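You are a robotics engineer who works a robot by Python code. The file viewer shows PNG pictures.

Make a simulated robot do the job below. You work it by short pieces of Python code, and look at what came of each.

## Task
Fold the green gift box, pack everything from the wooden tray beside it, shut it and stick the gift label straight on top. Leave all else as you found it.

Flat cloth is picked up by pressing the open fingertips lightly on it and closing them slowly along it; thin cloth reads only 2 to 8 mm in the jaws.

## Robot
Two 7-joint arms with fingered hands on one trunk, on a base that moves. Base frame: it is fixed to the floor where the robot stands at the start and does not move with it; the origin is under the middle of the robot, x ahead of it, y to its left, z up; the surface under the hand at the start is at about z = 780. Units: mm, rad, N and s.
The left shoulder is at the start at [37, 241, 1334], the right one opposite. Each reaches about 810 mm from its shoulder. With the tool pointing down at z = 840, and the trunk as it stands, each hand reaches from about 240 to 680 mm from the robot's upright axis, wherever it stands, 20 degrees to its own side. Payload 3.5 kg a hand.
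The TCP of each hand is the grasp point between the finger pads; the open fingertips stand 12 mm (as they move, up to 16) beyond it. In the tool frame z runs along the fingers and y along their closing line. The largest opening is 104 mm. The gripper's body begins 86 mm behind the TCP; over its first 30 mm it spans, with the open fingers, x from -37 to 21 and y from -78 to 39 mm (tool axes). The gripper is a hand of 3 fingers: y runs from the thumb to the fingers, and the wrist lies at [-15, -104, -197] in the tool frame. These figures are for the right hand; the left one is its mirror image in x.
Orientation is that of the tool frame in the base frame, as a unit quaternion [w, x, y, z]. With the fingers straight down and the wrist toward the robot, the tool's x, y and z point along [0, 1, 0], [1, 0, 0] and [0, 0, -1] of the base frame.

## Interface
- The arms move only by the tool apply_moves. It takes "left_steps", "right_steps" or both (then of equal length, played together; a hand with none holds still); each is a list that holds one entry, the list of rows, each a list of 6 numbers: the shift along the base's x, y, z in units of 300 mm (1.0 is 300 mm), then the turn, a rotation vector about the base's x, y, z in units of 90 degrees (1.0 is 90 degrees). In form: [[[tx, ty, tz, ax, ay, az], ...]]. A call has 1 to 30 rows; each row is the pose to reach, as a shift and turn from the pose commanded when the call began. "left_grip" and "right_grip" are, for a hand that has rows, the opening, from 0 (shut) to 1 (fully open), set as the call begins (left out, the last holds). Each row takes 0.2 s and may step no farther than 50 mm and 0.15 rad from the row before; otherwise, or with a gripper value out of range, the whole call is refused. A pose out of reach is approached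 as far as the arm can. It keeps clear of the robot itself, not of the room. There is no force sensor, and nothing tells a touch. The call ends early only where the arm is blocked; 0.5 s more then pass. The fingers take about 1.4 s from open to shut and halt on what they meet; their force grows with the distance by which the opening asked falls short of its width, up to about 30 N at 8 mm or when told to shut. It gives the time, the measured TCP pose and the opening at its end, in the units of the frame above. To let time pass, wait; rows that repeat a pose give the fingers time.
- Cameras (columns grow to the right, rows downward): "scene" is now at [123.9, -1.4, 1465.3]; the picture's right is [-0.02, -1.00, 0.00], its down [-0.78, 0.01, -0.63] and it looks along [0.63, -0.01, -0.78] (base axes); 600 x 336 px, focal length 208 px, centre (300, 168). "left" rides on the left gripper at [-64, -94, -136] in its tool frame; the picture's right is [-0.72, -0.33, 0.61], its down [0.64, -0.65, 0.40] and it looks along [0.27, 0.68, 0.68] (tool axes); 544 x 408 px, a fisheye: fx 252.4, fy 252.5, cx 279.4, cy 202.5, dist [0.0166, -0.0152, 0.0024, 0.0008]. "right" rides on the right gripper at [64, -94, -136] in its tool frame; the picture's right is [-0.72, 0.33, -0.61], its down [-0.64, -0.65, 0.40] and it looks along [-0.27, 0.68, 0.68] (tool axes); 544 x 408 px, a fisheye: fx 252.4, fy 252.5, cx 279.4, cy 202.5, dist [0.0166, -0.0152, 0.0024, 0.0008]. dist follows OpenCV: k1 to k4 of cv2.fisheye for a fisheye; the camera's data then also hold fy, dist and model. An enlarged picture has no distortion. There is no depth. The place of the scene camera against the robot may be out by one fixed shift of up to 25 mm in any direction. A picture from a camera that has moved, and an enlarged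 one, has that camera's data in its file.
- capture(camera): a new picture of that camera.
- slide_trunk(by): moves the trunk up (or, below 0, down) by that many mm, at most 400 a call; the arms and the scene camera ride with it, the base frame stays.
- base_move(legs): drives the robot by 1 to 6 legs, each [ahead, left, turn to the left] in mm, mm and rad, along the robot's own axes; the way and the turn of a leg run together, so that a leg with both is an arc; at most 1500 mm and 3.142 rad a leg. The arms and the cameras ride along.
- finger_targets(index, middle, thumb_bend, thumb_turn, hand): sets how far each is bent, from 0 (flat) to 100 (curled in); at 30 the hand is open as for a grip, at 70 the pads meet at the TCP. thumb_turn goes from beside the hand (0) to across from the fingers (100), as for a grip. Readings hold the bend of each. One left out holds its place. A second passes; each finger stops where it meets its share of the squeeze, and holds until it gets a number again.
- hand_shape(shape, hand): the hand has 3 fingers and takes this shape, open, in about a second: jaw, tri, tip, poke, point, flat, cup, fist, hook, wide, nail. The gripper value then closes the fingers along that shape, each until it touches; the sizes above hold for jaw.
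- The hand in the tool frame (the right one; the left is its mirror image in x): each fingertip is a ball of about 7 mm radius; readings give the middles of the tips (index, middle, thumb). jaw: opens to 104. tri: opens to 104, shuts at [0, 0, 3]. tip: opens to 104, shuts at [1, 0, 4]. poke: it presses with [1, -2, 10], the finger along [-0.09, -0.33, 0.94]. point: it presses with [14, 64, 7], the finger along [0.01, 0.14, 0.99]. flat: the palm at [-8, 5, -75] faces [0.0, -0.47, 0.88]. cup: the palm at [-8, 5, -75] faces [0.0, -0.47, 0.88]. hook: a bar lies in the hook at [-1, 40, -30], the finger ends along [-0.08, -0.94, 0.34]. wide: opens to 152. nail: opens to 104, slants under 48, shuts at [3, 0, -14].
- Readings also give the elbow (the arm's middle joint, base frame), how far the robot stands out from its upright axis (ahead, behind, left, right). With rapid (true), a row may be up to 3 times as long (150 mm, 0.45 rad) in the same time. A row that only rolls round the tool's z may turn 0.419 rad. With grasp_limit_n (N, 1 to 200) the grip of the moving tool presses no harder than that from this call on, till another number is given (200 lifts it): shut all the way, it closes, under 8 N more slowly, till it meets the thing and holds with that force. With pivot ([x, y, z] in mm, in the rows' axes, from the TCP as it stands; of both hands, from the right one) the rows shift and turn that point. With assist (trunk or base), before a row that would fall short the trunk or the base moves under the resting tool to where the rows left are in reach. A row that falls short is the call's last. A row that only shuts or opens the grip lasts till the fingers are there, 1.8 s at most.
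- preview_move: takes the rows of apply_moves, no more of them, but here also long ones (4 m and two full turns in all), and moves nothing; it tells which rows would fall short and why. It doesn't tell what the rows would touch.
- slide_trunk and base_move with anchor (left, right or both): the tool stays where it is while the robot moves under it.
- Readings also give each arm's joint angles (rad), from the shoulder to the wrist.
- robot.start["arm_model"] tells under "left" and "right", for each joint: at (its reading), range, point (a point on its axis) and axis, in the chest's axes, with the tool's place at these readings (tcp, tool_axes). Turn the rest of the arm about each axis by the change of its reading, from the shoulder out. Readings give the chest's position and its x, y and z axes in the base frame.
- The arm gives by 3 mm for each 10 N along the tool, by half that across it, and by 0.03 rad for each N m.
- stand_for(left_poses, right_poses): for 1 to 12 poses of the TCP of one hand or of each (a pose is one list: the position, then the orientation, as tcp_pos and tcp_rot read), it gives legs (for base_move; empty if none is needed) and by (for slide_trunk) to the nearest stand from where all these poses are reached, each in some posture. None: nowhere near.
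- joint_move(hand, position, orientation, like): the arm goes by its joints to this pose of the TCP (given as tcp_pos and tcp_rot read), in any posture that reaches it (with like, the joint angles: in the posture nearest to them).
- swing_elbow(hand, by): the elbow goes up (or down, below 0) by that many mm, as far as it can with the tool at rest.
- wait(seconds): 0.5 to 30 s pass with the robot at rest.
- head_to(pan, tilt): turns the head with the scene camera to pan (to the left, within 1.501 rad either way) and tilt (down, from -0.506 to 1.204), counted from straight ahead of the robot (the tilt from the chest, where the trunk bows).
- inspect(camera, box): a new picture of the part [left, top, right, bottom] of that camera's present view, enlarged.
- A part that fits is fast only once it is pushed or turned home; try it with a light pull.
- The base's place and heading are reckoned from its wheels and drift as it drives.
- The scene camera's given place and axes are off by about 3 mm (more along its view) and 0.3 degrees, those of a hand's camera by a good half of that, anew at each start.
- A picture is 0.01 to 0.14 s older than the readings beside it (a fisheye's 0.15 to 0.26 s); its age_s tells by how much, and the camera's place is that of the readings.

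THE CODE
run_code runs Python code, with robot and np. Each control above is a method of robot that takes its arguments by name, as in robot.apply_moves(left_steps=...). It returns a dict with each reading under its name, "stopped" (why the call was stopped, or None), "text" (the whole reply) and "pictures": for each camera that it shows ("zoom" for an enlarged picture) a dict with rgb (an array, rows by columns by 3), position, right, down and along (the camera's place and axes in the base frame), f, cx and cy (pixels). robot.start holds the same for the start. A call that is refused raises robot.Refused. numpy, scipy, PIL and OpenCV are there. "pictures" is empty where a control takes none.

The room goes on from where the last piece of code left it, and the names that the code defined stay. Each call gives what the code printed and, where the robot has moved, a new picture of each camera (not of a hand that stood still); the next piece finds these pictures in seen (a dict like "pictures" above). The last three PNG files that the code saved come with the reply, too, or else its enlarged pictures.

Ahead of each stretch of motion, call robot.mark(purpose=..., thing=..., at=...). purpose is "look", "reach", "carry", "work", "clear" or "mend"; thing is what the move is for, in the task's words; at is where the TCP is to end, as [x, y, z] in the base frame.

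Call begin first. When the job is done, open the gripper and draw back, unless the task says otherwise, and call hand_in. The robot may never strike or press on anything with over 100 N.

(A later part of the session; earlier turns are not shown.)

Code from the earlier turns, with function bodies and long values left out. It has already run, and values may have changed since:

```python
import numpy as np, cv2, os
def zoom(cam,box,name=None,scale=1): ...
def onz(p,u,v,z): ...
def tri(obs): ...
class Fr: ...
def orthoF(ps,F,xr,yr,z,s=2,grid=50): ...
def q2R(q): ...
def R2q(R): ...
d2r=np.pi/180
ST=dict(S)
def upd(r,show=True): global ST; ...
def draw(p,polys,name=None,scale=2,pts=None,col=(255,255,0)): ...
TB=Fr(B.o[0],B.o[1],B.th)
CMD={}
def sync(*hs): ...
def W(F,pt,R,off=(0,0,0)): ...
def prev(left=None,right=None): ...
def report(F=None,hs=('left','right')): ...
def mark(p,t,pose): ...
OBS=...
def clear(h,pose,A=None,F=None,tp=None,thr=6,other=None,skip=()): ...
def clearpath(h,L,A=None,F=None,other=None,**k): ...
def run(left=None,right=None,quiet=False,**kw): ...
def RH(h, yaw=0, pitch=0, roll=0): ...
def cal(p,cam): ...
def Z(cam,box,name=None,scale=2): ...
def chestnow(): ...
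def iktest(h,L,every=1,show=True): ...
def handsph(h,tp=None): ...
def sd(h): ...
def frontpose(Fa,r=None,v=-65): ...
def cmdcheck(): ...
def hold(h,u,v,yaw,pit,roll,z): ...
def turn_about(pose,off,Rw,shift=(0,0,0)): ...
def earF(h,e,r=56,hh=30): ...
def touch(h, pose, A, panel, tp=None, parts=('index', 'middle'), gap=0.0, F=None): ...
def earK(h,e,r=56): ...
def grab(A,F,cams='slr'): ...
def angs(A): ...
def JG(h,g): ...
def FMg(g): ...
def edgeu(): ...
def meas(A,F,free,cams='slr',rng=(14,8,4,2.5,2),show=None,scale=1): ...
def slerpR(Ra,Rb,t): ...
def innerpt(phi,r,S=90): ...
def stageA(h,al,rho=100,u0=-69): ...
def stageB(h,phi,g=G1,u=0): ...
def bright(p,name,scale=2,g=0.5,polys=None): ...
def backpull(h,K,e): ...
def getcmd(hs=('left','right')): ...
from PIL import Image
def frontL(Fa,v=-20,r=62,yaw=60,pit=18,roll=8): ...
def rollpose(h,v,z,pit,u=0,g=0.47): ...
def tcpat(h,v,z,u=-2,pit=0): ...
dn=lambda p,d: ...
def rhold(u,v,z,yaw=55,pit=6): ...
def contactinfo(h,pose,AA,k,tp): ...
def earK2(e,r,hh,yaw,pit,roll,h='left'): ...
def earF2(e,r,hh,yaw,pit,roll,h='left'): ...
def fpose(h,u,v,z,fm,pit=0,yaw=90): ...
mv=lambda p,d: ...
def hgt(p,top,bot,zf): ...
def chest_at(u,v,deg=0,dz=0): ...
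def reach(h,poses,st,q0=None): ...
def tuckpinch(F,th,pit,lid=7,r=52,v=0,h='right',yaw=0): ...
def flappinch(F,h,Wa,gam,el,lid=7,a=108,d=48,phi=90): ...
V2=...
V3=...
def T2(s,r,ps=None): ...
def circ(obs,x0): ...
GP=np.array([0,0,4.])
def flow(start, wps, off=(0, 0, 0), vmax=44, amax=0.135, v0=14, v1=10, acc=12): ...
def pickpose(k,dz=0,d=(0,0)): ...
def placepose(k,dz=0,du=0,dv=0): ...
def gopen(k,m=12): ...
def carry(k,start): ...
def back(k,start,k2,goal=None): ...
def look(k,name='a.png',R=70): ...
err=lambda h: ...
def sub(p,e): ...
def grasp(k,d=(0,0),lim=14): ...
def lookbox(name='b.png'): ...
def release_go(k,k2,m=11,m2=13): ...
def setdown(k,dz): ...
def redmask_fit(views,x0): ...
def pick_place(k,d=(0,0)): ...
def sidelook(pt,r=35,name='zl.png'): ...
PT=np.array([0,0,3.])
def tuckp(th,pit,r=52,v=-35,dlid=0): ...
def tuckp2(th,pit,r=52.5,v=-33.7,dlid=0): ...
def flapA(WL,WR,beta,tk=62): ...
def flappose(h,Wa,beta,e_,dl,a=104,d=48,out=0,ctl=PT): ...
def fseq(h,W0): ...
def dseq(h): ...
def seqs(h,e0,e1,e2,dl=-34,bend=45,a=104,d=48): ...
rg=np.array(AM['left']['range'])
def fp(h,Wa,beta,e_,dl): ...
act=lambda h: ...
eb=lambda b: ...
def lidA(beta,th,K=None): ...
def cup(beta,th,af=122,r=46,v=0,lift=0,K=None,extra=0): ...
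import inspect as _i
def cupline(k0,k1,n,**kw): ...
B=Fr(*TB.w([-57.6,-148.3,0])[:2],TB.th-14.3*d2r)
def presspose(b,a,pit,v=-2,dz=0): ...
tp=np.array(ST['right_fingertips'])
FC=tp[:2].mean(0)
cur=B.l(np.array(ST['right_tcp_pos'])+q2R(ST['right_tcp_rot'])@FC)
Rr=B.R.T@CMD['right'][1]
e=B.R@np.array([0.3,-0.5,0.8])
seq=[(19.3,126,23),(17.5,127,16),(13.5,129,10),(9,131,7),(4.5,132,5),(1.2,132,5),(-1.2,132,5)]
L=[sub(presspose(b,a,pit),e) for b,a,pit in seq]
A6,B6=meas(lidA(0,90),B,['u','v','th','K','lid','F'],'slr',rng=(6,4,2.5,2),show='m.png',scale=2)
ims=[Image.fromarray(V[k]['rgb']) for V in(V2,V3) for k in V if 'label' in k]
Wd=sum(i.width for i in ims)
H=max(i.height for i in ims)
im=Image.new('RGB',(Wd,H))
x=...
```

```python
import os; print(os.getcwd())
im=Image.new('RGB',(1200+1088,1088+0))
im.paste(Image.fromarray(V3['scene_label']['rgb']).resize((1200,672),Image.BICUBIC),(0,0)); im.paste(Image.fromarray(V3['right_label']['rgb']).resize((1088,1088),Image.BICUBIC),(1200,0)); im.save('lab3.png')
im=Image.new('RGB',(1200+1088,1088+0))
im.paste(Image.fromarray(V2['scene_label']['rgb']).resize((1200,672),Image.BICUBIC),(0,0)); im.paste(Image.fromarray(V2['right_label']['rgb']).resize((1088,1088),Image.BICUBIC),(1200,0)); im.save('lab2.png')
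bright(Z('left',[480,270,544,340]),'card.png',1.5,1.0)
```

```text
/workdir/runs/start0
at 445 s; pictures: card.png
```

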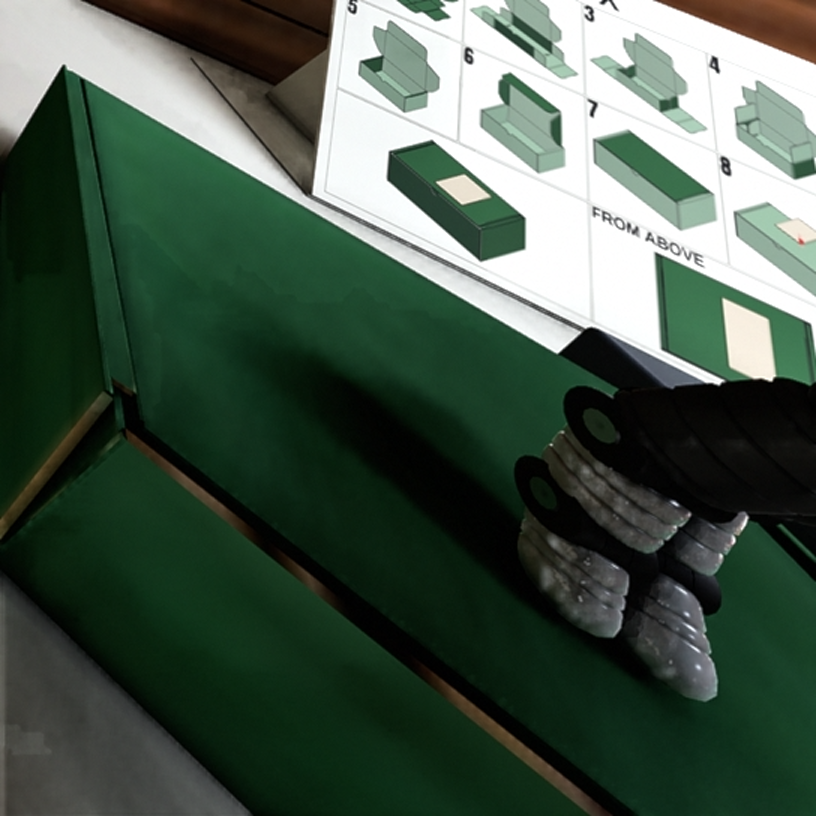

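View /workdir/runs/start0/lab3.png

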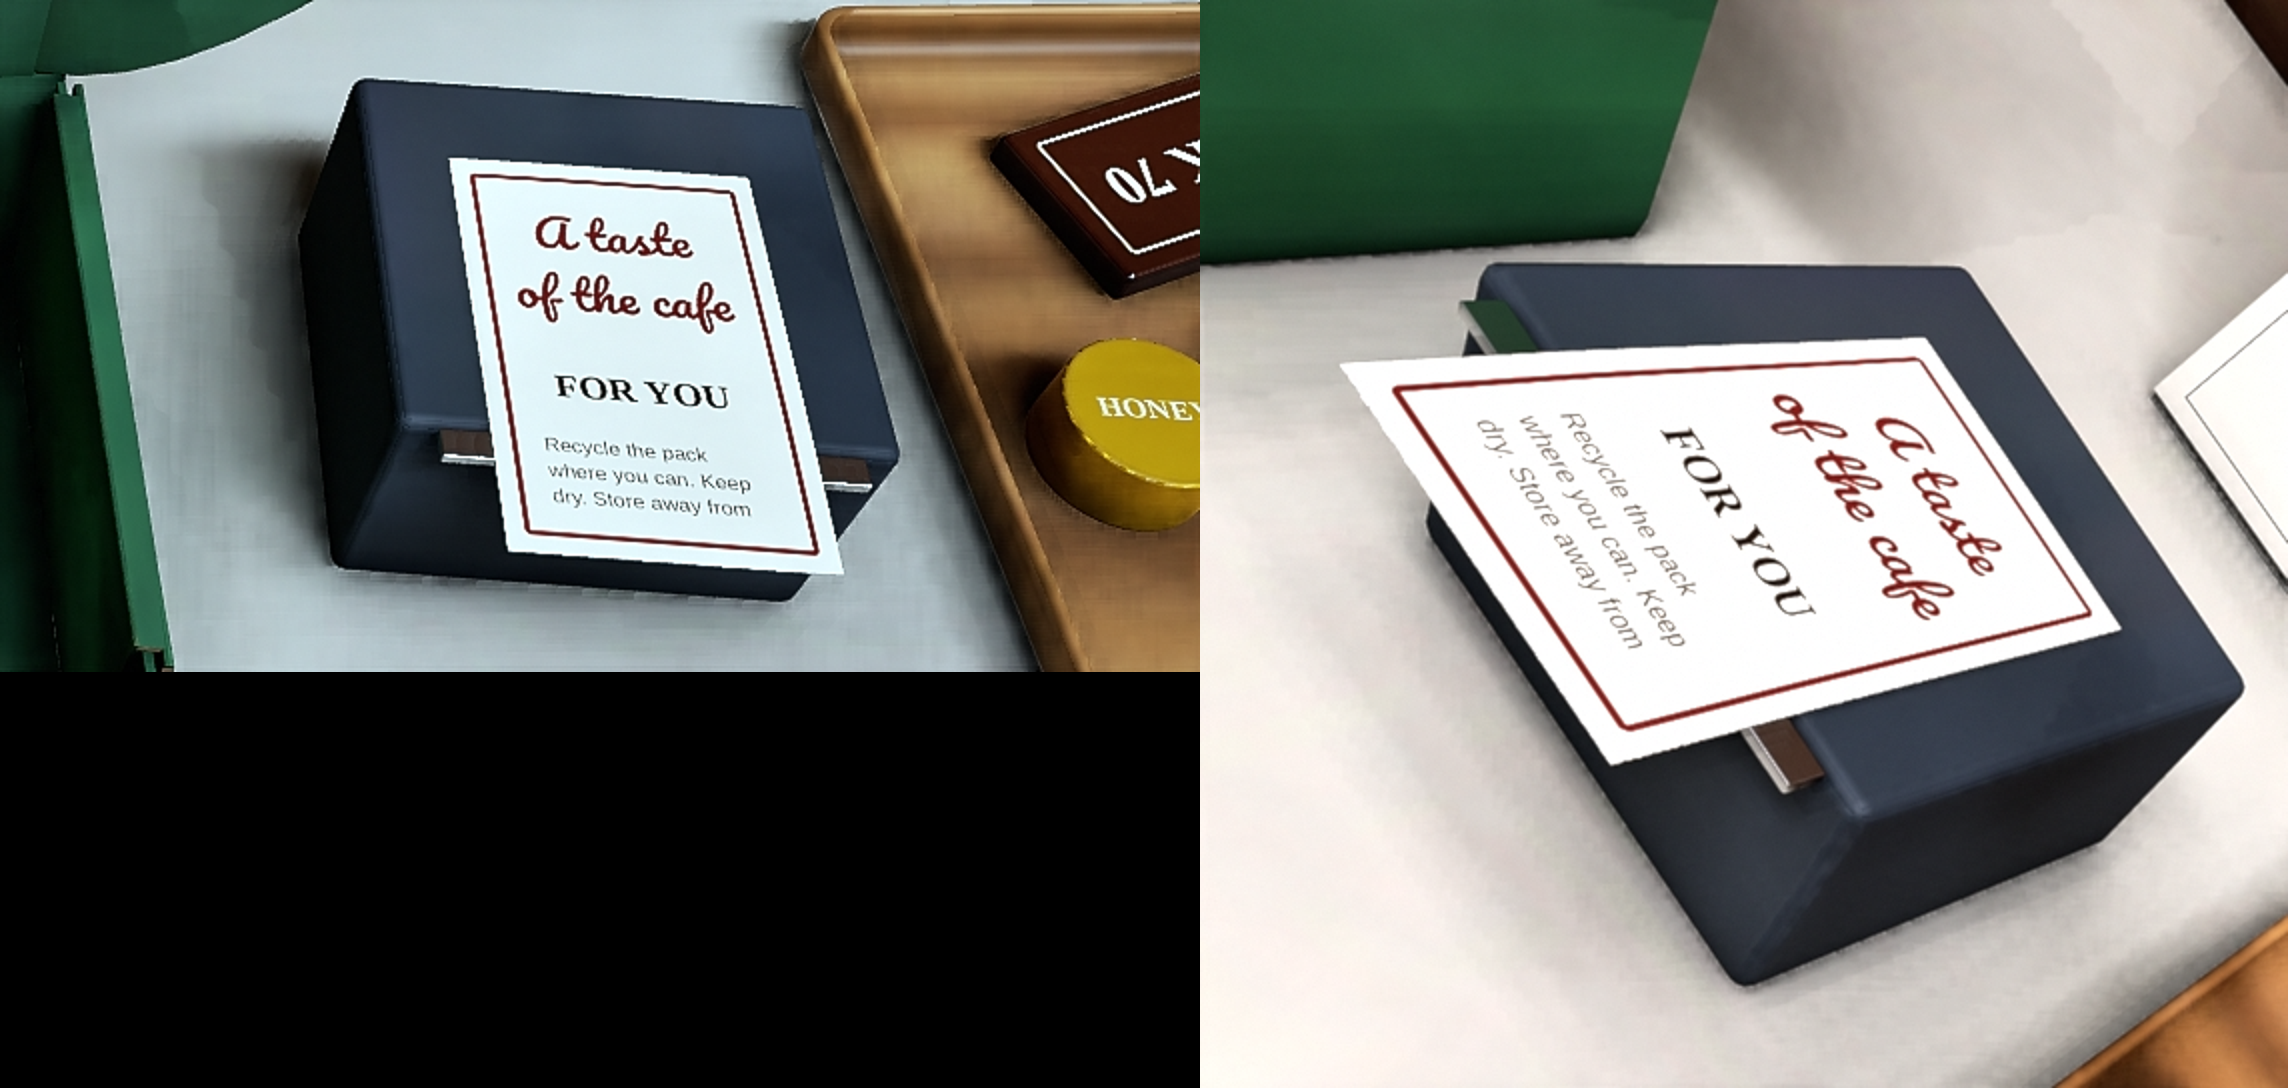

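View /workdir/runs/start0/lab2.png

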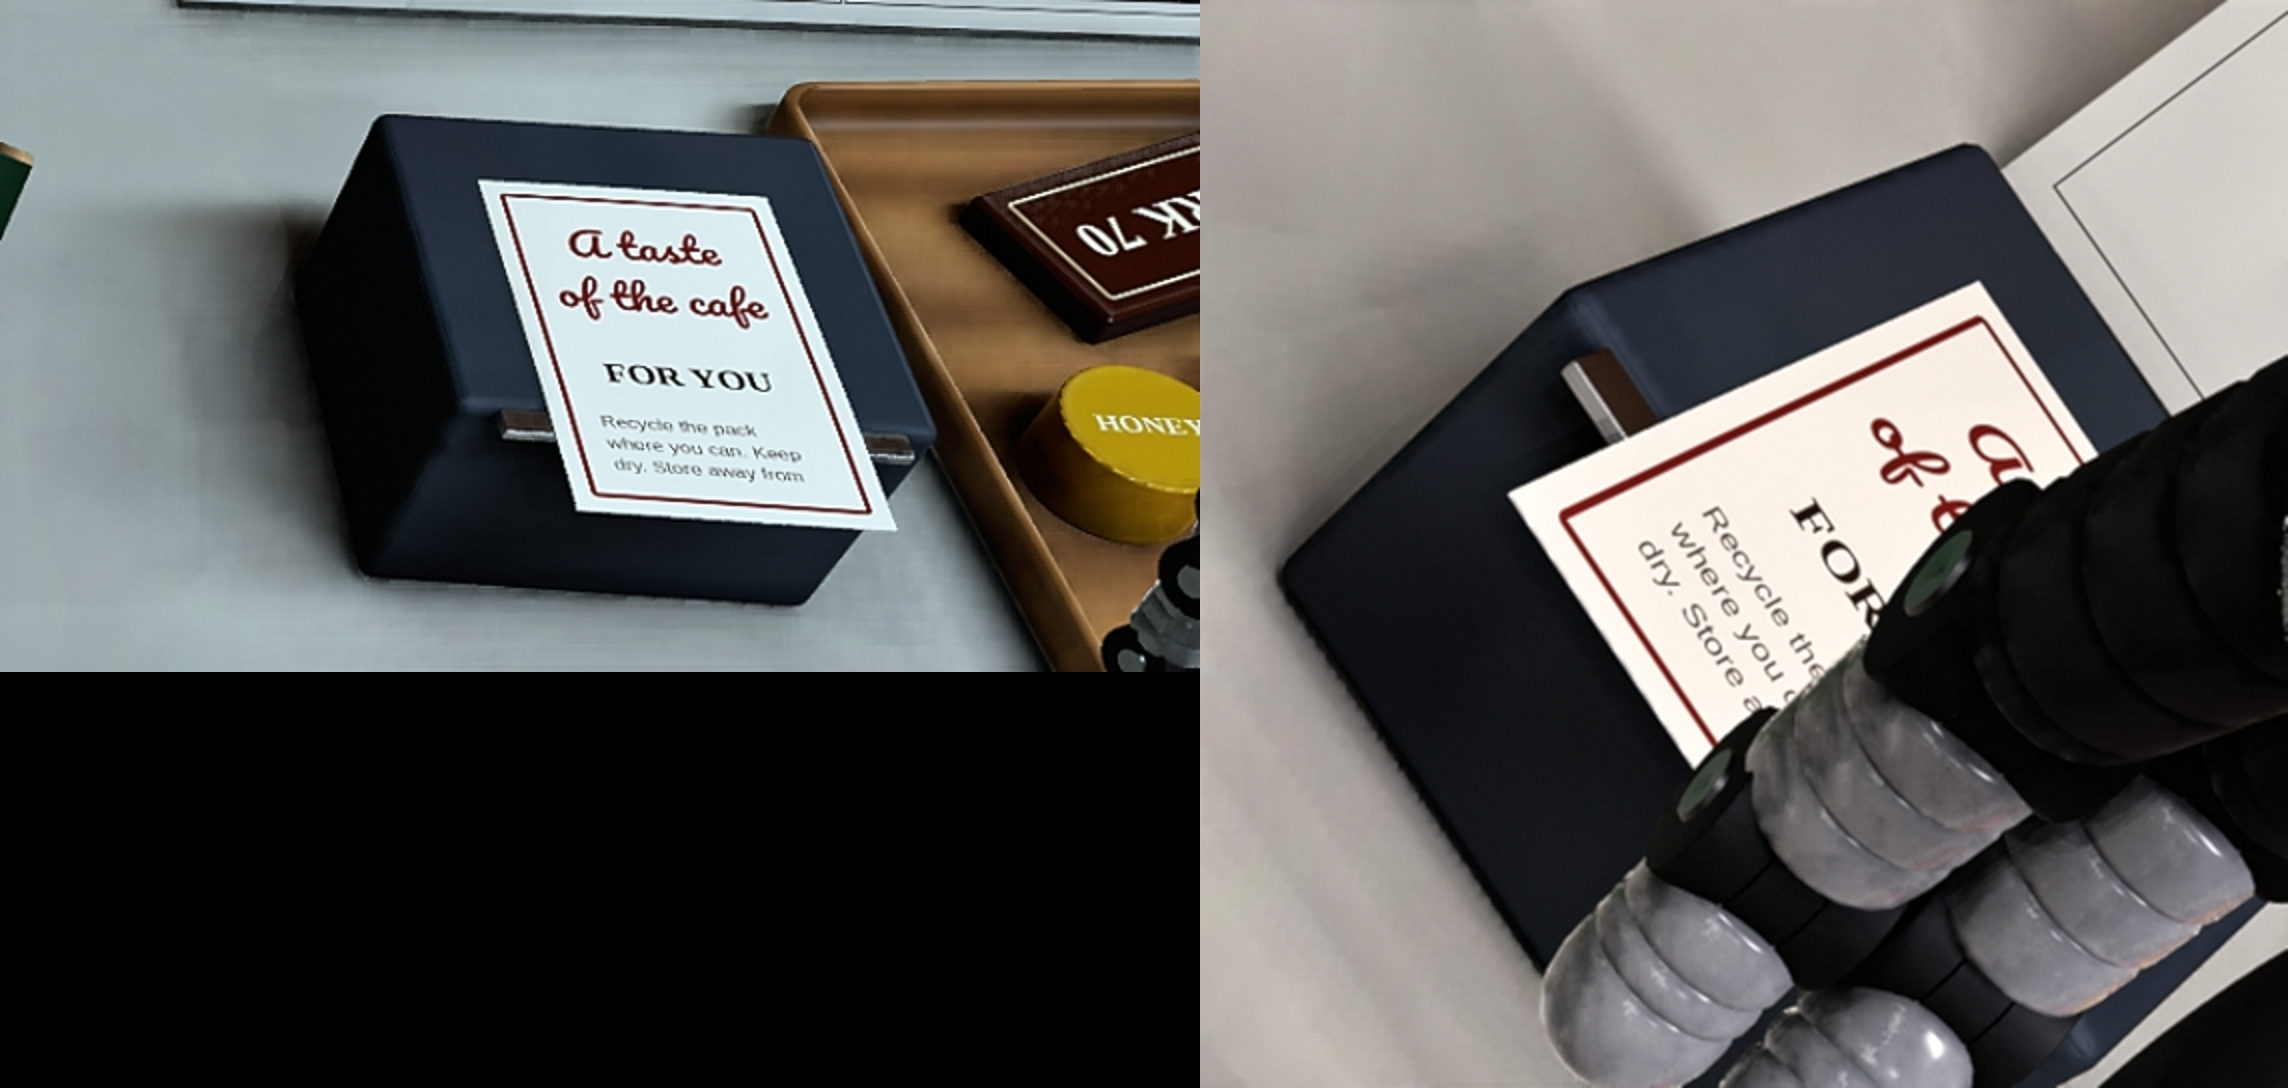

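```python
s3,r3,s2,r2=V3['scene_label'],V3['right_label'],V2['scene_label'],V2['right_label']
obs={'FL':[(s3,448,157),(r3,726,338),(s2,478,180),(r2,780,281)],'FR':[(s3,750,178),(r3,921,629),(s2,768,197)],'NR':[(s3,843,575),(r3,413,766),(s2,896,531)],'NL':[(s3,509,551),(r3,140,364),(s2,577,511),(r2,307,495)],
 'pL':[(s3,441,458),(r3,259,303),(s2,502,431),(r2,364,367)],'pR':[(s3,872,483),(r3,587,790),(s2,912,455)]}
LC={}
for k,o in obs.items():
    X,rs=tri([(p,u/2,v/2) for p,u,v in o]); LC[k]=TB.l(X); print(k,LC[k].round(1),np.round(rs,1))
    X,rs=tri([(p,u/2,v/2) for p,u,v in o[:2]]); print('   V3 only',TB.l(X).round(1),np.round(rs,1))
print(np.linalg.norm(LC['FL']-LC['NL']),np.linalg.norm(LC['FL']-LC['FR']),np.degrees(np.arctan2(*(LC['FL']+LC['FR']-LC['NL']-LC['NR'])[1::-1])))
print(rg.round(2))
```

```text
FL [  17.9 -367.8   73.8] [2.5 2.1 0.2 3.7]
   V3 only [  18.3 -365.6   73.9] [0.8 0.8]
FR [   8.2 -441.9   75.7] [1.1 0.6 0.8]
   V3 only [   9.3 -441.7   74.7] [0.6 0.6]
NR [-104.3 -429.8   74. ] [1.1 0.8 0.9]
   V3 only [-103.6 -429.4   72.9] [0.7 0.7]
NL [ -96.4 -355.5   73.3] [1.8 2.1 0.1 3. ]
   V3 only [ -96.2 -353.7   73.8] [0.9 0.9]
pL [ -70.4 -346.    72. ] [2.  2.1 0.6 3.3]
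   V3 only [ -70.4 -344.    72.4] [1. 1.]
pR [ -80.9 -444.2   73.8] [0.7 0.2 0.6]
   V3 only [ -80.4 -444.    72.8] [0. 0.]
114.97117083405085 74.7476973938137 -6.1485980716260915
[[-1.1  3. ]
 [-0.4  2.6]
 [-2.6  2.6]
 [ 0.   2.5]
 [-2.9  2.9]
 [-2.   2. ]
 [-3.   3. ]]
at 445 s; pictures: none, as the robot has not moved
```

```python
LB=Fr(*TB.w([-100,-392,0])[:2],TB.th-6.1*d2r); LZ=73.5
B=Fr(*TB.w([-57.2,-148.2,0])[:2],TB.th-14.5*d2r); AC=dict(lidA(0,90),K=89,lid=91)
OBS['disp']=((-76,-466,0),(46,-333,72))
PP=np.array([-1.0,-0.5,3.6])
print(PT,GP)
def gp(pit,du=11,dz=0,yaw=0): return W(LB,[du,0,LZ+dz],RH('right',yaw,pit,0),PP)
def pp(pit,dz=19,du=0): return W(B,[-57+11+du,-20,81+dz],RH('right',0,pit,0),PP)
for pit in(65,70,75,78):
    print(pit,'grasp',clear('right',gp(pit),AC,B,tp=JG('right',0.25),thr=25),'place',clear('right',pp(pit),AC,B,tp=JG('right',0.0),thr=12))
for st in[(-510,-148,0,0),(-510,-148,0,-100),(-510,-148,0,-200),(-610,-148,0,0),(-610,-148,0,-120),(-610,-148,0,-220)]:
    o=reach('right',[gp(74),pp(74)],st); print(st,[(x[0].round(1).tolist(),round(x[1]),round(x[3],2)) for x in o])
P7=lambda p:list(map(float,p[0]))+list(map(float,R2q(p[1])))
try:
    r=robot.stand_for(right_poses=[P7(gp(74)),P7(gp(74,-45,10)),P7(pp(74)),P7(pp(74,60)),P7(pp(74,19,-50))]); print(r['text'])
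except Exception as ex: print(ex)
```

```text
[0. 0. 3.] [0. 0. 4.]
65 grasp {'index/disp': 13.2, 'middle/disp': 13.3, 'thumb/disp': 14.6} place {'thumb/F': 9.6, 'thumb/lid': 5.4, 'thumb/tuck': 9.1}
70 grasp {'index/disp': 14.2, 'middle/disp': 14.4, 'thumb/disp': 13.0, 'cam/table': 23.3} place {'thumb/F': 5.9, 'thumb/lid': 5.1, 'thumb/tuck': 6.8}
75 grasp {'index/disp': 15.2, 'middle/disp': 15.5, 'thumb/disp': 11.3, 'wrist/table': 14.3, 'cam/table': 11.1} place {'thumb/F': 2.3, 'thumb/lid': 3.4, 'thumb/tuck': 3.8}
78 grasp {'index/disp': 15.8, 'middle/disp': 16.2, 'thumb/disp': 10.3, 'wrist/table': 6.8, 'cam/table': 4.9} place {'thumb/F': 0.1, 'thumb/lid': 1.6, 'thumb/tuck': 2.0}
(-510, -148, 0, 0) [([-0.3, 0.2, -0.2, 1.6, 0.5, 0.8, -0.4], 0, np.float64(0.56)), ([-0.0, -0.2, -0.8, 1.3, 0.9, 1.3, -1.1], 0, np.float64(0.24))]
(-510, -148, 0, -100) [([-0.4, 0.0, -0.0, 2.0, 0.3, 0.5, -0.4], 0, np.float64(0.44)), ([-0.1, -0.1, -0.9, 1.7, 1.0, 1.1, -1.5], 0, np.float64(0.29))]
(-510, -148, 0, -200) [([-0.4, -0.1, 0.0, 2.4, 0.2, 0.1, -0.3], 0, np.float64(0.12)), ([0.1, -0.1, -1.1, 2.0, -1.9, -1.2, 1.2], 0, np.float64(0.33))]
(-610, -148, 0, 0) [([0.0, 0.2, -0.2, 1.3, 0.6, 0.8, -0.4], 0, np.float64(0.56)), ([0.3, -0.2, -0.8, 1.0, 1.0, 1.3, -1.1], 0, np.float64(0.2))]
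(-610, -148, 0, -120) [([-0.1, -0.0, -0.0, 1.9, 0.3, 0.3, -0.4], 0, np.float64(0.38)), ([0.4, -0.1, -1.0, 1.6, -1.8, -1.2, 1.5], 0, np.float64(0.35))]
(-610, -148, 0, -220) [([-0.0, -0.1, 0.1, 2.2, 0.0, -0.1, -0.1], 0, np.float64(0.28)), ([0.4, -0.1, -1.0, 1.8, -1.6, -1.2, 1.2], 0, np.float64(0.31))]
legs: [[0.0, 75.0, 0.0]]
by: 0.0
at 445 s; pictures: scene
```

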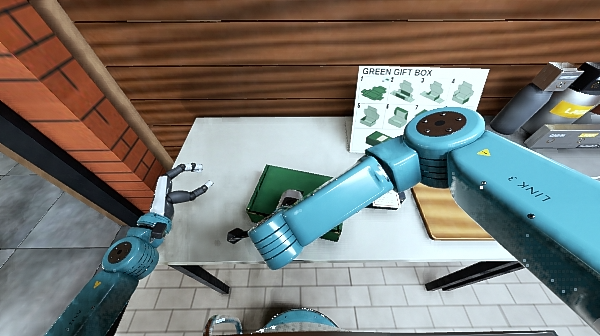

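```python
c_=CMD['right']; Rc=TB.R.T@c_[1]; PIT=74
pg=gp(PIT,-32,2); Rg=TB.R.T@pg[1]; print(TB.l(c_[0]).round(),TB.l(pg[0]).round())
res=[]
for yv in(0,25,45):
  for t1 in(0.15,0.3):
    for (u2,v2,z2) in[(-120,-400,140),(-100,-420,160)]:
        Rm=RH('right',yv,40,0)
        wps=[(c_[0]+[0,0,42],c_[1],25),W(TB,[-105,-280,165],slerpR(Rc,Rm,t1*2))+(50,),W(TB,[u2,v2,z2],slerpR(Rm,Rg,0.3))+(40,),gp(PIT,-50,14)+(16,),pg]
        L=flow(c_,wps,PT,v0=14,v1=10); o=iktest('right',L,show=False); Q=np.array([x[0] for x in o]); m=np.minimum(Q-rg[:,0],rg[:,1]-Q).min(0)
        cl=min([d for p in L[1:] for d in clear('right',p,AC,B,tp=JG('right',0.5),thr=20).values()]+[20])
        res.append((round(max(x[1] for x in o),1),round(float(m.min()),2),cl,len(L),round(float(np.abs(np.diff(Q,axis=0)).max()),2),Q[-1].round(1).tolist(),(yv,t1,u2),L)); print(res[-1][:-1])
r=prev(right=res[0][-1])
```

```text
[-138. -127.   85.] [-135. -387.   77.]
(0.0, 0.03, 20, 14, 0.59, [-0.1, 0.7, -1.0, 1.7, -1.9, -1.4, 2.3], (0, 0.15, -120))
(1.4, 0.03, 20, 14, 0.53, [-0.1, 0.7, -1.0, 1.7, -1.9, -1.4, 2.3], (0, 0.15, -100))
(0.0, 0.03, 20, 13, 0.73, [-0.1, 0.7, -1.0, 1.7, -1.9, -1.4, 2.3], (0, 0.3, -120))
(0.0, 0.03, 20, 13, 0.73, [-0.1, 0.7, -1.0, 1.7, -1.9, -1.4, 2.3], (0, 0.3, -100))
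(4.7, 0.03, 20, 15, 0.35, [-0.0, 0.7, -1.0, 1.7, -1.9, -1.4, 2.3], (25, 0.15, -120))
(5.6, 0.03, 20, 15, 0.35, [-0.0, 0.7, -1.0, 1.7, -1.9, -1.4, 2.3], (25, 0.15, -100))
(0.8, 0.03, 20, 14, 0.5, [-0.0, 0.7, -1.0, 1.7, -1.9, -1.4, 2.3], (25, 0.3, -120))
(1.5, 0.03, 20, 14, 0.5, [-0.0, 0.7, -1.0, 1.7, -1.9, -1.4, 2.3], (25, 0.3, -100))
(4.0, 0.03, 20, 17, 0.43, [-0.0, 0.7, -1.0, 1.7, -1.9, -1.4, 2.3], (45, 0.15, -120))
(3.6, 0.03, 20, 17, 0.46, [-0.0, 0.7, -1.0, 1.7, -1.9, -1.4, 2.3], (45, 0.15, -100))
(0.0, 0.04, 20, 17, 0.48, [-0.0, 0.7, -1.1, 1.7, -1.9, -1.4, 2.3], (45, 0.3, -120))
(0.0, 0.05, 20, 17, 0.51, [-0.0, 0.7, -1.1, 1.7, -1.9, -1.4, 2.3], (45, 0.3, -100))
14 rows; every row is in reach
right fingertips at the last pose, as now bent (base frame): [[547.0, -85.0, 887.0], [543.0, -102.0, 888.0], [521.0, -89.0, 805.0]]
at 445 s; pictures: scene
```

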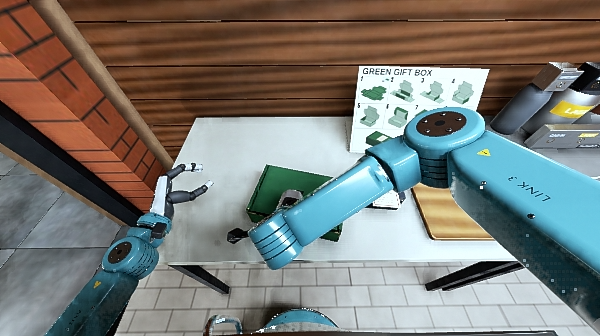

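```python
Rm=RH('right',15,40,0)
wps=[(c_[0]+[0,0,42],c_[1],25),W(TB,[-105,-280,165],slerpR(Rc,Rm,0.45))+(50,),W(TB,[-118,-400,140],slerpR(Rm,Rg,0.3))+(40,),gp(PIT,-50,14)+(16,),pg]
L=flow(c_,wps,PT,vmax=32,amax=0.10,v0=12,v1=9); o=iktest('right',L,every=2); clearpath('right',L[1:],AC,B,tp=JG('right',0.35),thr=20)
r=prev(right=L)
if 'every row is in reach' in r['text']:
    mark('reach','gift label',pg); run(right=L,right_grip=0.35)
    A6,B6=meas(AC,B,['u','v','th','K','lid','F'],'sl',rng=(6,4,2.5,2),show='m.png',scale=2); print('beta',180-A6['K']-A6['lid'])
    bright(Z('left',[350,270,544,408]),'zl.png',1.4,0.7)
```

```text
0 [ 1.3  0.  -1.9  1.9  0.6 -1.9  2.2] 0 0.0 [ -55. -245.  345.]
2 [ 1.4  0.2 -1.9  2.1  0.5 -1.9  2.2] 0 0.0 [ -36. -280.  375.]
4 [ 1.1  0.5 -1.6  2.3  0.1 -1.9  1.7] 0 0.0 [ -72. -385.  293.]
6 [ 0.3  0.6 -1.   2.5 -0.3 -1.5  1.1] 0 0.0 [-209. -467.  207.]
7 [ 0.1  0.7 -0.8  2.5 -0.4 -1.3  1. ] 2 0.0 [-259. -495.  206.]
8 [-0.   0.8 -0.7  2.5 -0.6 -1.1  1.1] 0 0.0 [-278. -530.  228.]
10 [-0.3  0.9 -0.6  2.4 -1.  -0.8  1.6] 0 0.0 [-310. -571.  266.]
12 [-0.4  0.9 -0.6  2.2 -1.5 -0.8  2. ] 0 0.0 [-336. -568.  262.]
14 [-0.2  0.8 -0.8  2.  -1.8 -1.1  2.2] 0 0.0 [-329. -547.  239.]
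16 [-0.1  0.7 -1.   1.7 -1.9 -1.4  2.2] 0 0.0 [-318. -510.  208.]
17 [-0.1  0.7 -1.   1.7 -1.9 -1.4  2.3] 0 0.0 [-307. -504.  204.]
right clearance {}
18 rows; every row is in reach
right fingertips at the last pose, as now bent (base frame): [[547.0, -85.0, 887.0], [543.0, -102.0, 888.0], [521.0, -89.0, 805.0]]
right tcp [ -16.1 -253.1   77.3] err [-0.6 -2.1  0.3] 0.006 tips [[-6.1, -244.8, 99.8], [-3.4, -262.5, 99.7], [-20.7, -253.6, 51.0]] open 36.8 bend [56.0, 56.0, 55.0, 100.0] q [0.61, 0.74, -1.96, 1.66, -1.43, -1.94, 2.24] elbow [-177. -481.  239.]
fit n 325 med 0.4 delta {'u': -1.08, 'v': 1.55, 'th': -0.46, 'K': -0.25, 'lid': 37.4, 'F': -15.09} | pose in TB [ -57.9 -146.4] -14.96 {'K': 88.7, 'lid': 128.4, 'KeR': 90.0, 'WR': 90.0, 'F': 70.6, 'SR': 90.0, 'BR': 90.0, 'IR': 90.0, 'FeL': 90.0, 'FeR': 90.0, 'KeL': 90.0, 'WL': 90.0, 'SL': 90.0, 'BL': 90.0, 'IL': 90.0, 'tuck': 90.0} {'K': 84, 'lid': 101, 'FeL': 2, 'SL': 48, 'base': 68, 'F': 7, 'FeR': 8, 'IR': 1, 'WL': 2, 'KeL': 4}
beta -37.147347331299784
at 449 s; pictures: scene, right, m.png, zl.png
```

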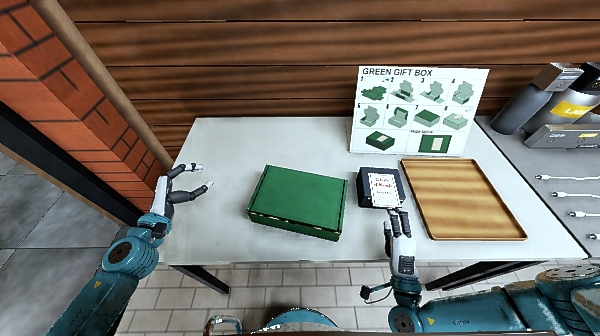

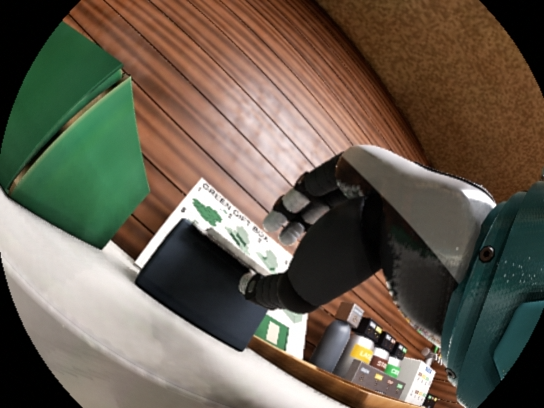

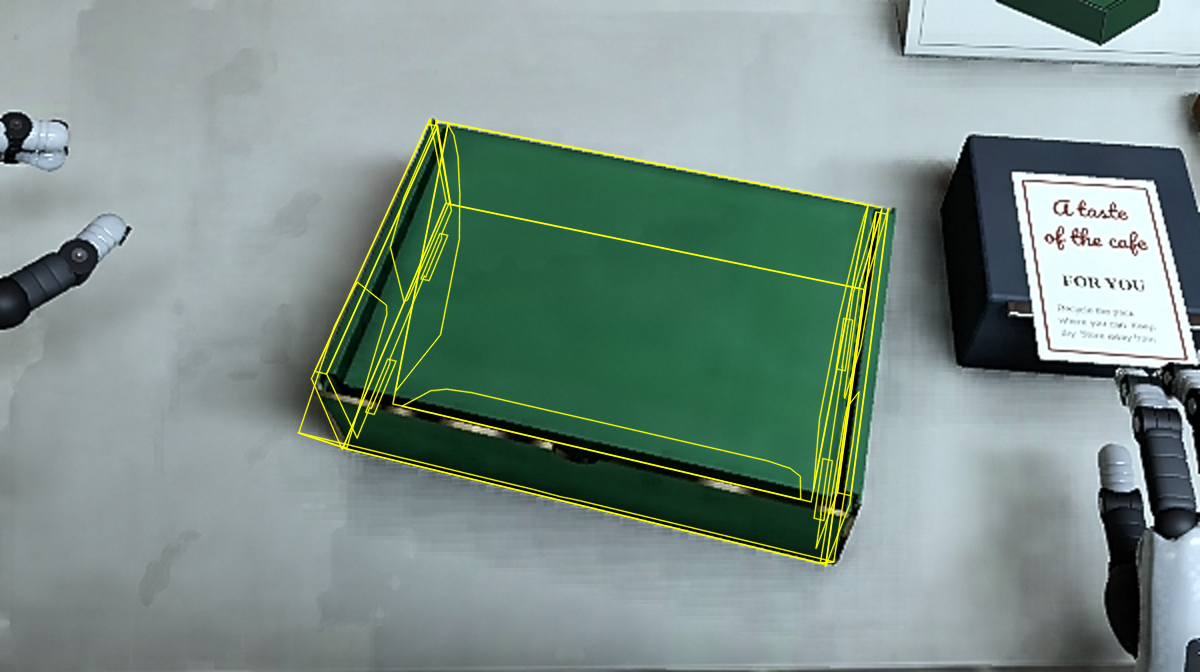

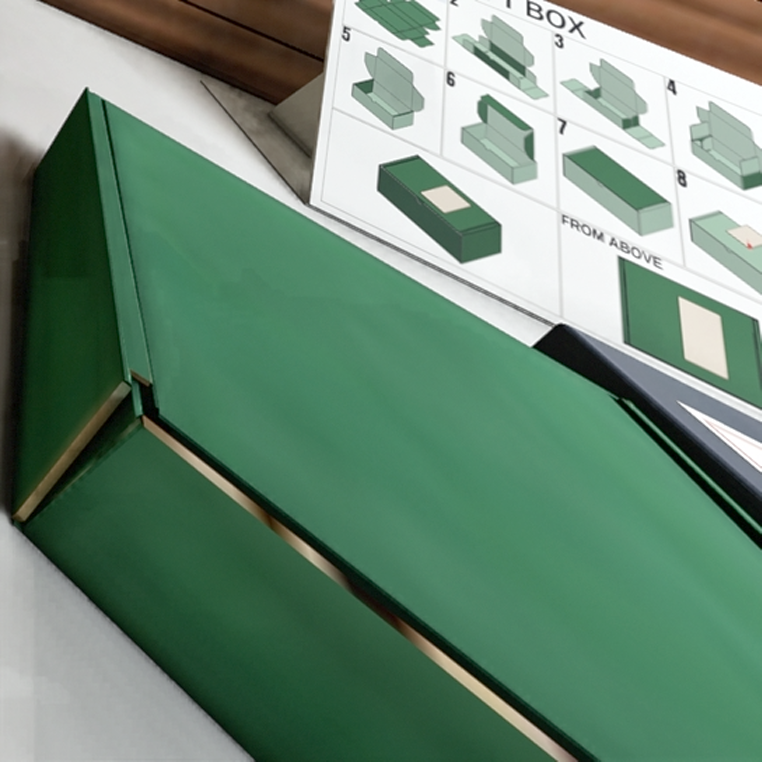

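```python
def labpoly(F=None,z=None):
    F=F or LB; z=LZ if z is None else z
    return {'lab':np.array([F.w(p) for p in [(0,37.4,z),(115,37.4,z),(115,-37.4,z),(0,-37.4,z)]]),'pl':np.array([F.w(p) for p in [(24.7,50,z-1),(31,50,z-1),(31,-50,z-1),(24.7,-50,z-1)]])}
tw=lambda h:np.array(ST[h+'_tcp_pos'])+np.array(ST[h+'_fingertips'])@q2R(ST[h+'_tcp_rot']).T
zr=Z('right',[170,190,310,320]); q=dict(zr,rgb=(255*(zr['rgb']/255.)**0.55).astype(np.uint8)); draw(q,labpoly(),'zr.png',2,pts=tw('right'))
zs=Z('scene',[350,160,430,235]); draw(zs,labpoly(),'zs.png',2,pts=tw('right'))
zc=Z('scene',[405,122,465,158]); draw(zc,None,'zc.png',2)
print(LB.l(tw('right')).round(1))
```

```text
[[-25.1   5.6  99.8]
 [-25.1 -12.2  99.7]
 [-40.9  -0.9  51. ]]
at 449 s; pictures: zr.png, zs.png, zc.png
```

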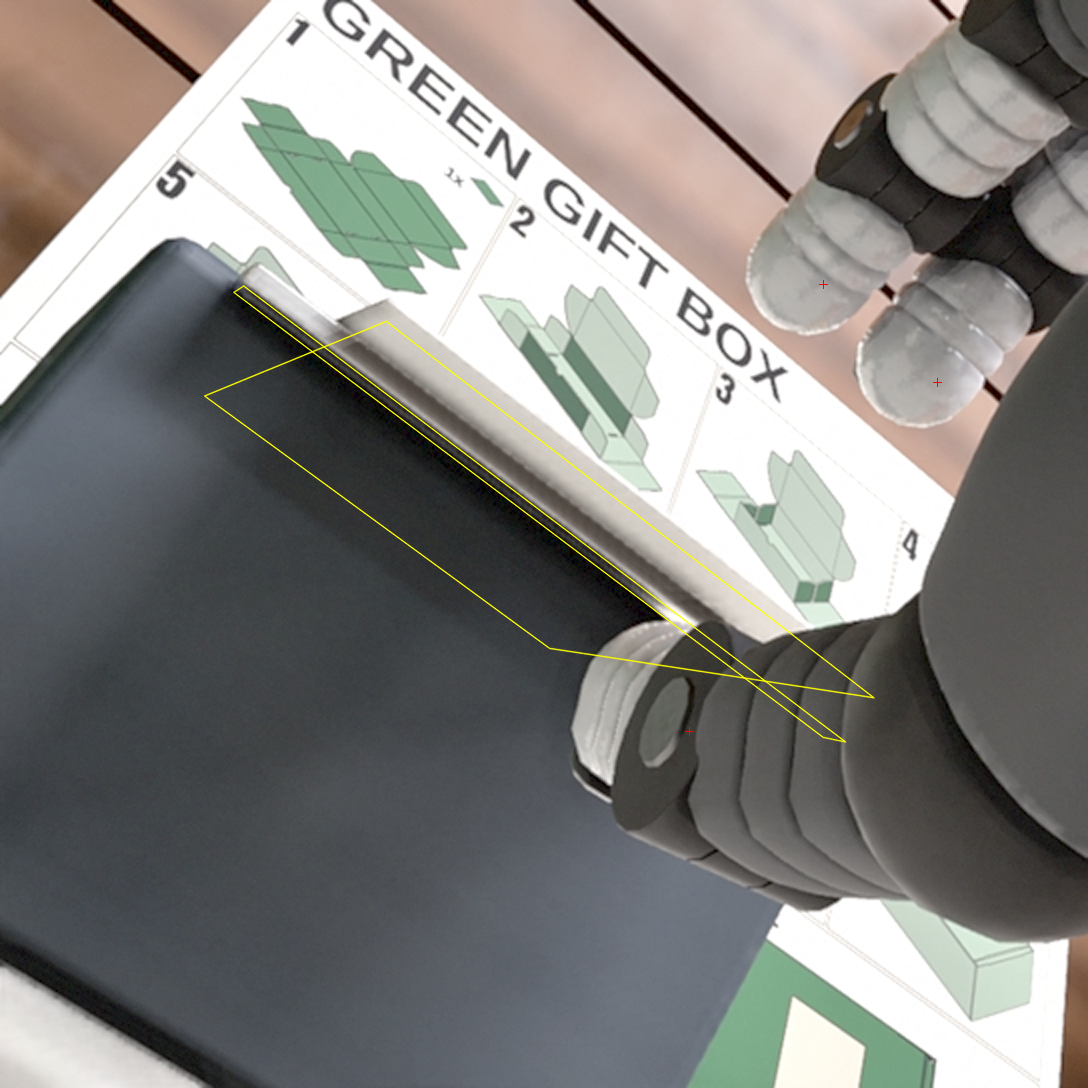

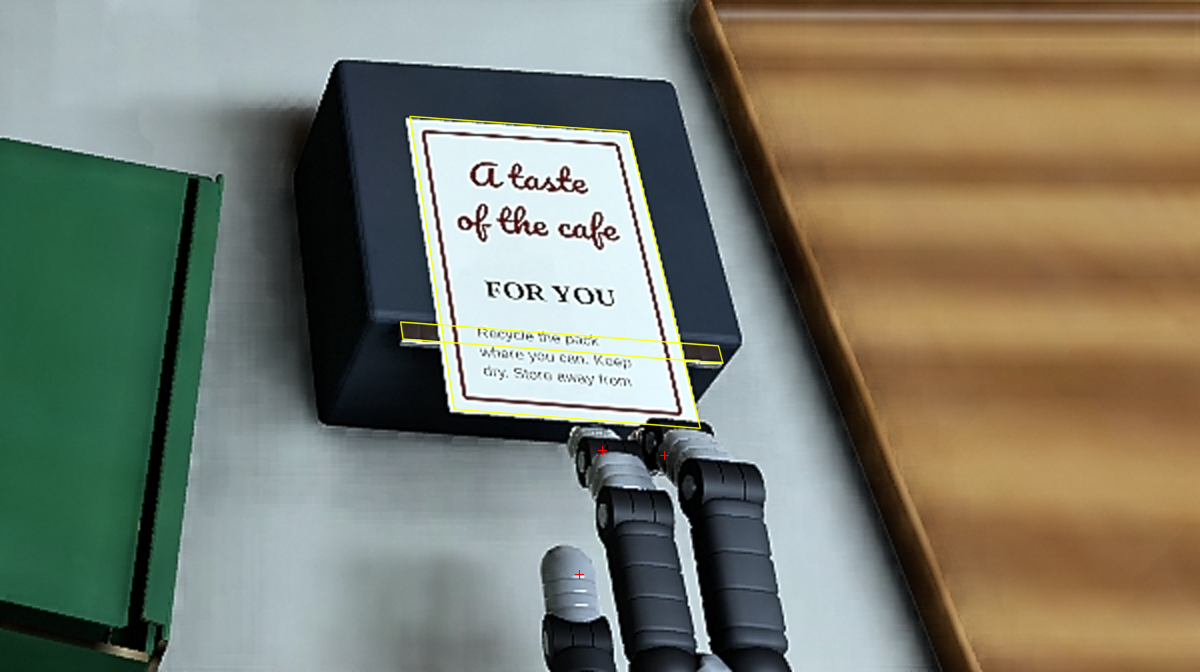

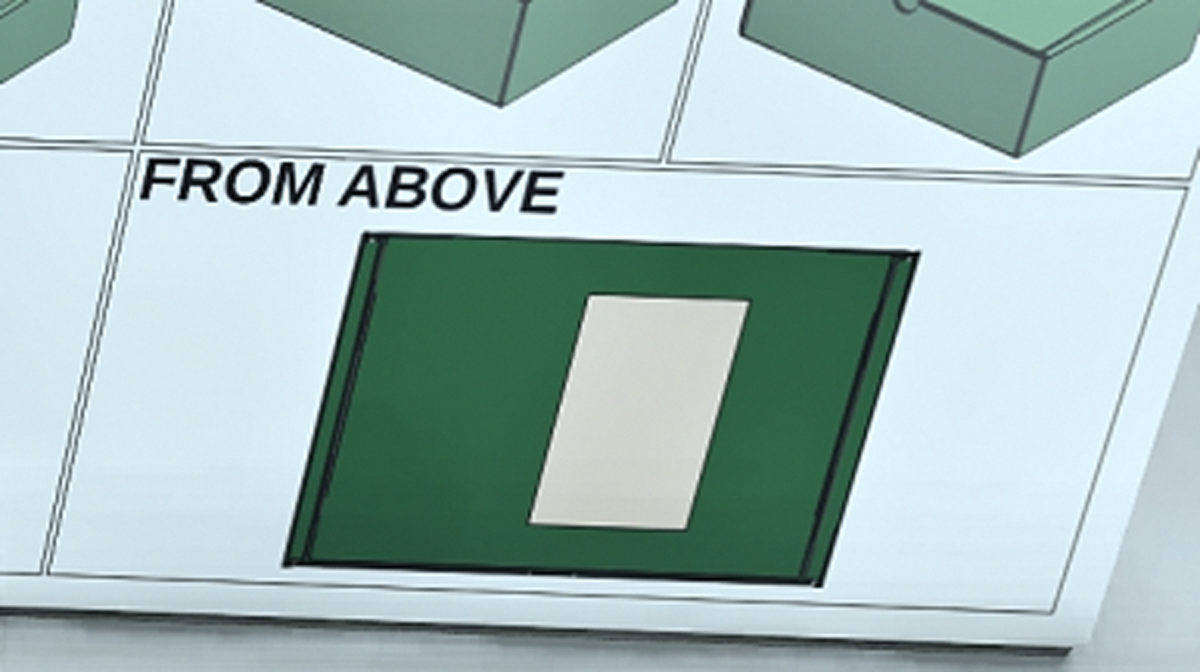

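```python
Hc=cv2.getPerspectiveTransform(np.float32([(364,233),(919,252),(821,585),(283,566)]),np.float32([(83,128.5),(83,-128.5),(-83,-128.5),(-83,128.5)]))
lc=cv2.perspectiveTransform(np.float32([[(588,294),(750,300),(686,530),(528,523)]]),Hc)[0]; print(lc.round(1),lc.mean(0))
LZ=75.2; e=err('right')
G=sub(gp(PIT,12.5,0),e); L=flow(CMD['right'],[G],PT,vmax=20,v0=12,v1=7); print(len(L))
mark('reach','gift label',G); run(right=L,quiet=True)
print(LB.l(tw('right')).round(1),LB.l(np.array(ST['right_tcp_pos'])+q2R(ST['right_tcp_rot'])@PP).round(1))
zr=Z('right',[200,180,320,300]); q=dict(zr,rgb=(255*(zr['rgb']/255.)**0.55).astype(np.uint8)); draw(q,labpoly(),'zr.png',2,pts=tw('right'))
```

```text
[[ 57.3  18.2]
 [ 57.1 -57.2]
 [-57.5 -57.4]
 [-56.8  17.8]] [  0.  -19.7]
3
[[21.5 11.7 98.2]
 [21.5 -6.1 98.2]
 [ 5.6  5.1 49.5]] [13.6  4.  74.3]
at 450 s; pictures: scene, right, zr.png
```

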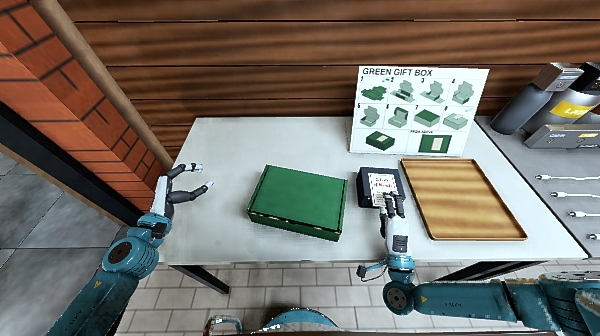

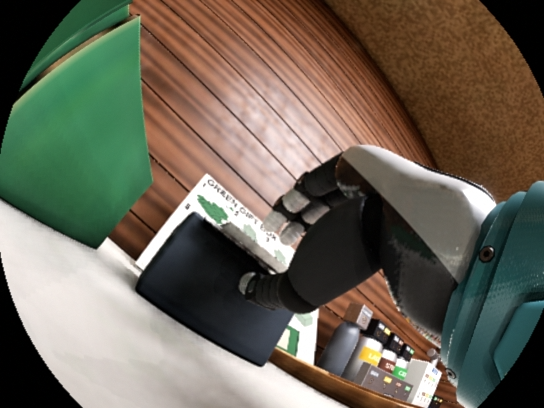

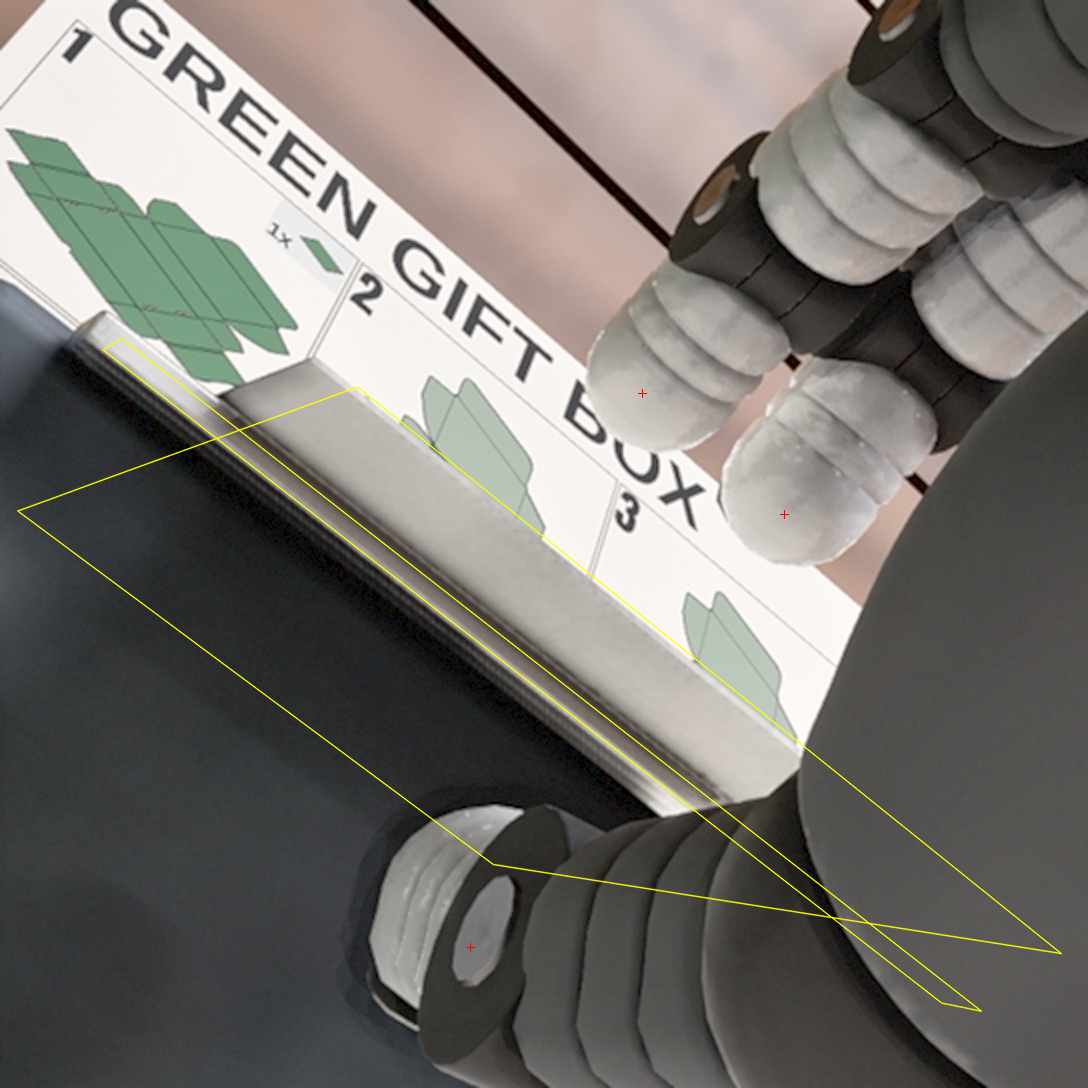

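```python
mark('reach','gift label',CMD['right']); run(right=[CMD['right']],right_grip=0.0,grasp_limit_n=15,quiet=True)
r=upd(robot.wait(seconds=0.5),False) if ST['right_opening']>2 else None
print(ST['right_opening'],ST['right_bend'],ST['right_fingertips']); print(LB.l(tw('right')).round(1))
zr=Z('right',[200,180,320,300]); q=dict(zr,rgb=(255*(zr['rgb']/255.)**0.55).astype(np.uint8)); draw(q,labpoly(),'zr.png',2,pts=tw('right'))
zs=Z('scene',[350,160,430,235]); draw(zs,labpoly(),'zs.png',2)
```

```text
0.2 [70.0, 70.0, 70.0, 100.0] [[6.2, 5.8, 3.0], [-11.1, 7.2, 4.1], [-0.5, -6.8, 3.6]]
[[14.6 10.9 80.8]
 [16.1 -6.4 81.9]
 [11.6  4.1 68.6]]
at 452 s; pictures: scene, right, zr.png, zs.png
```

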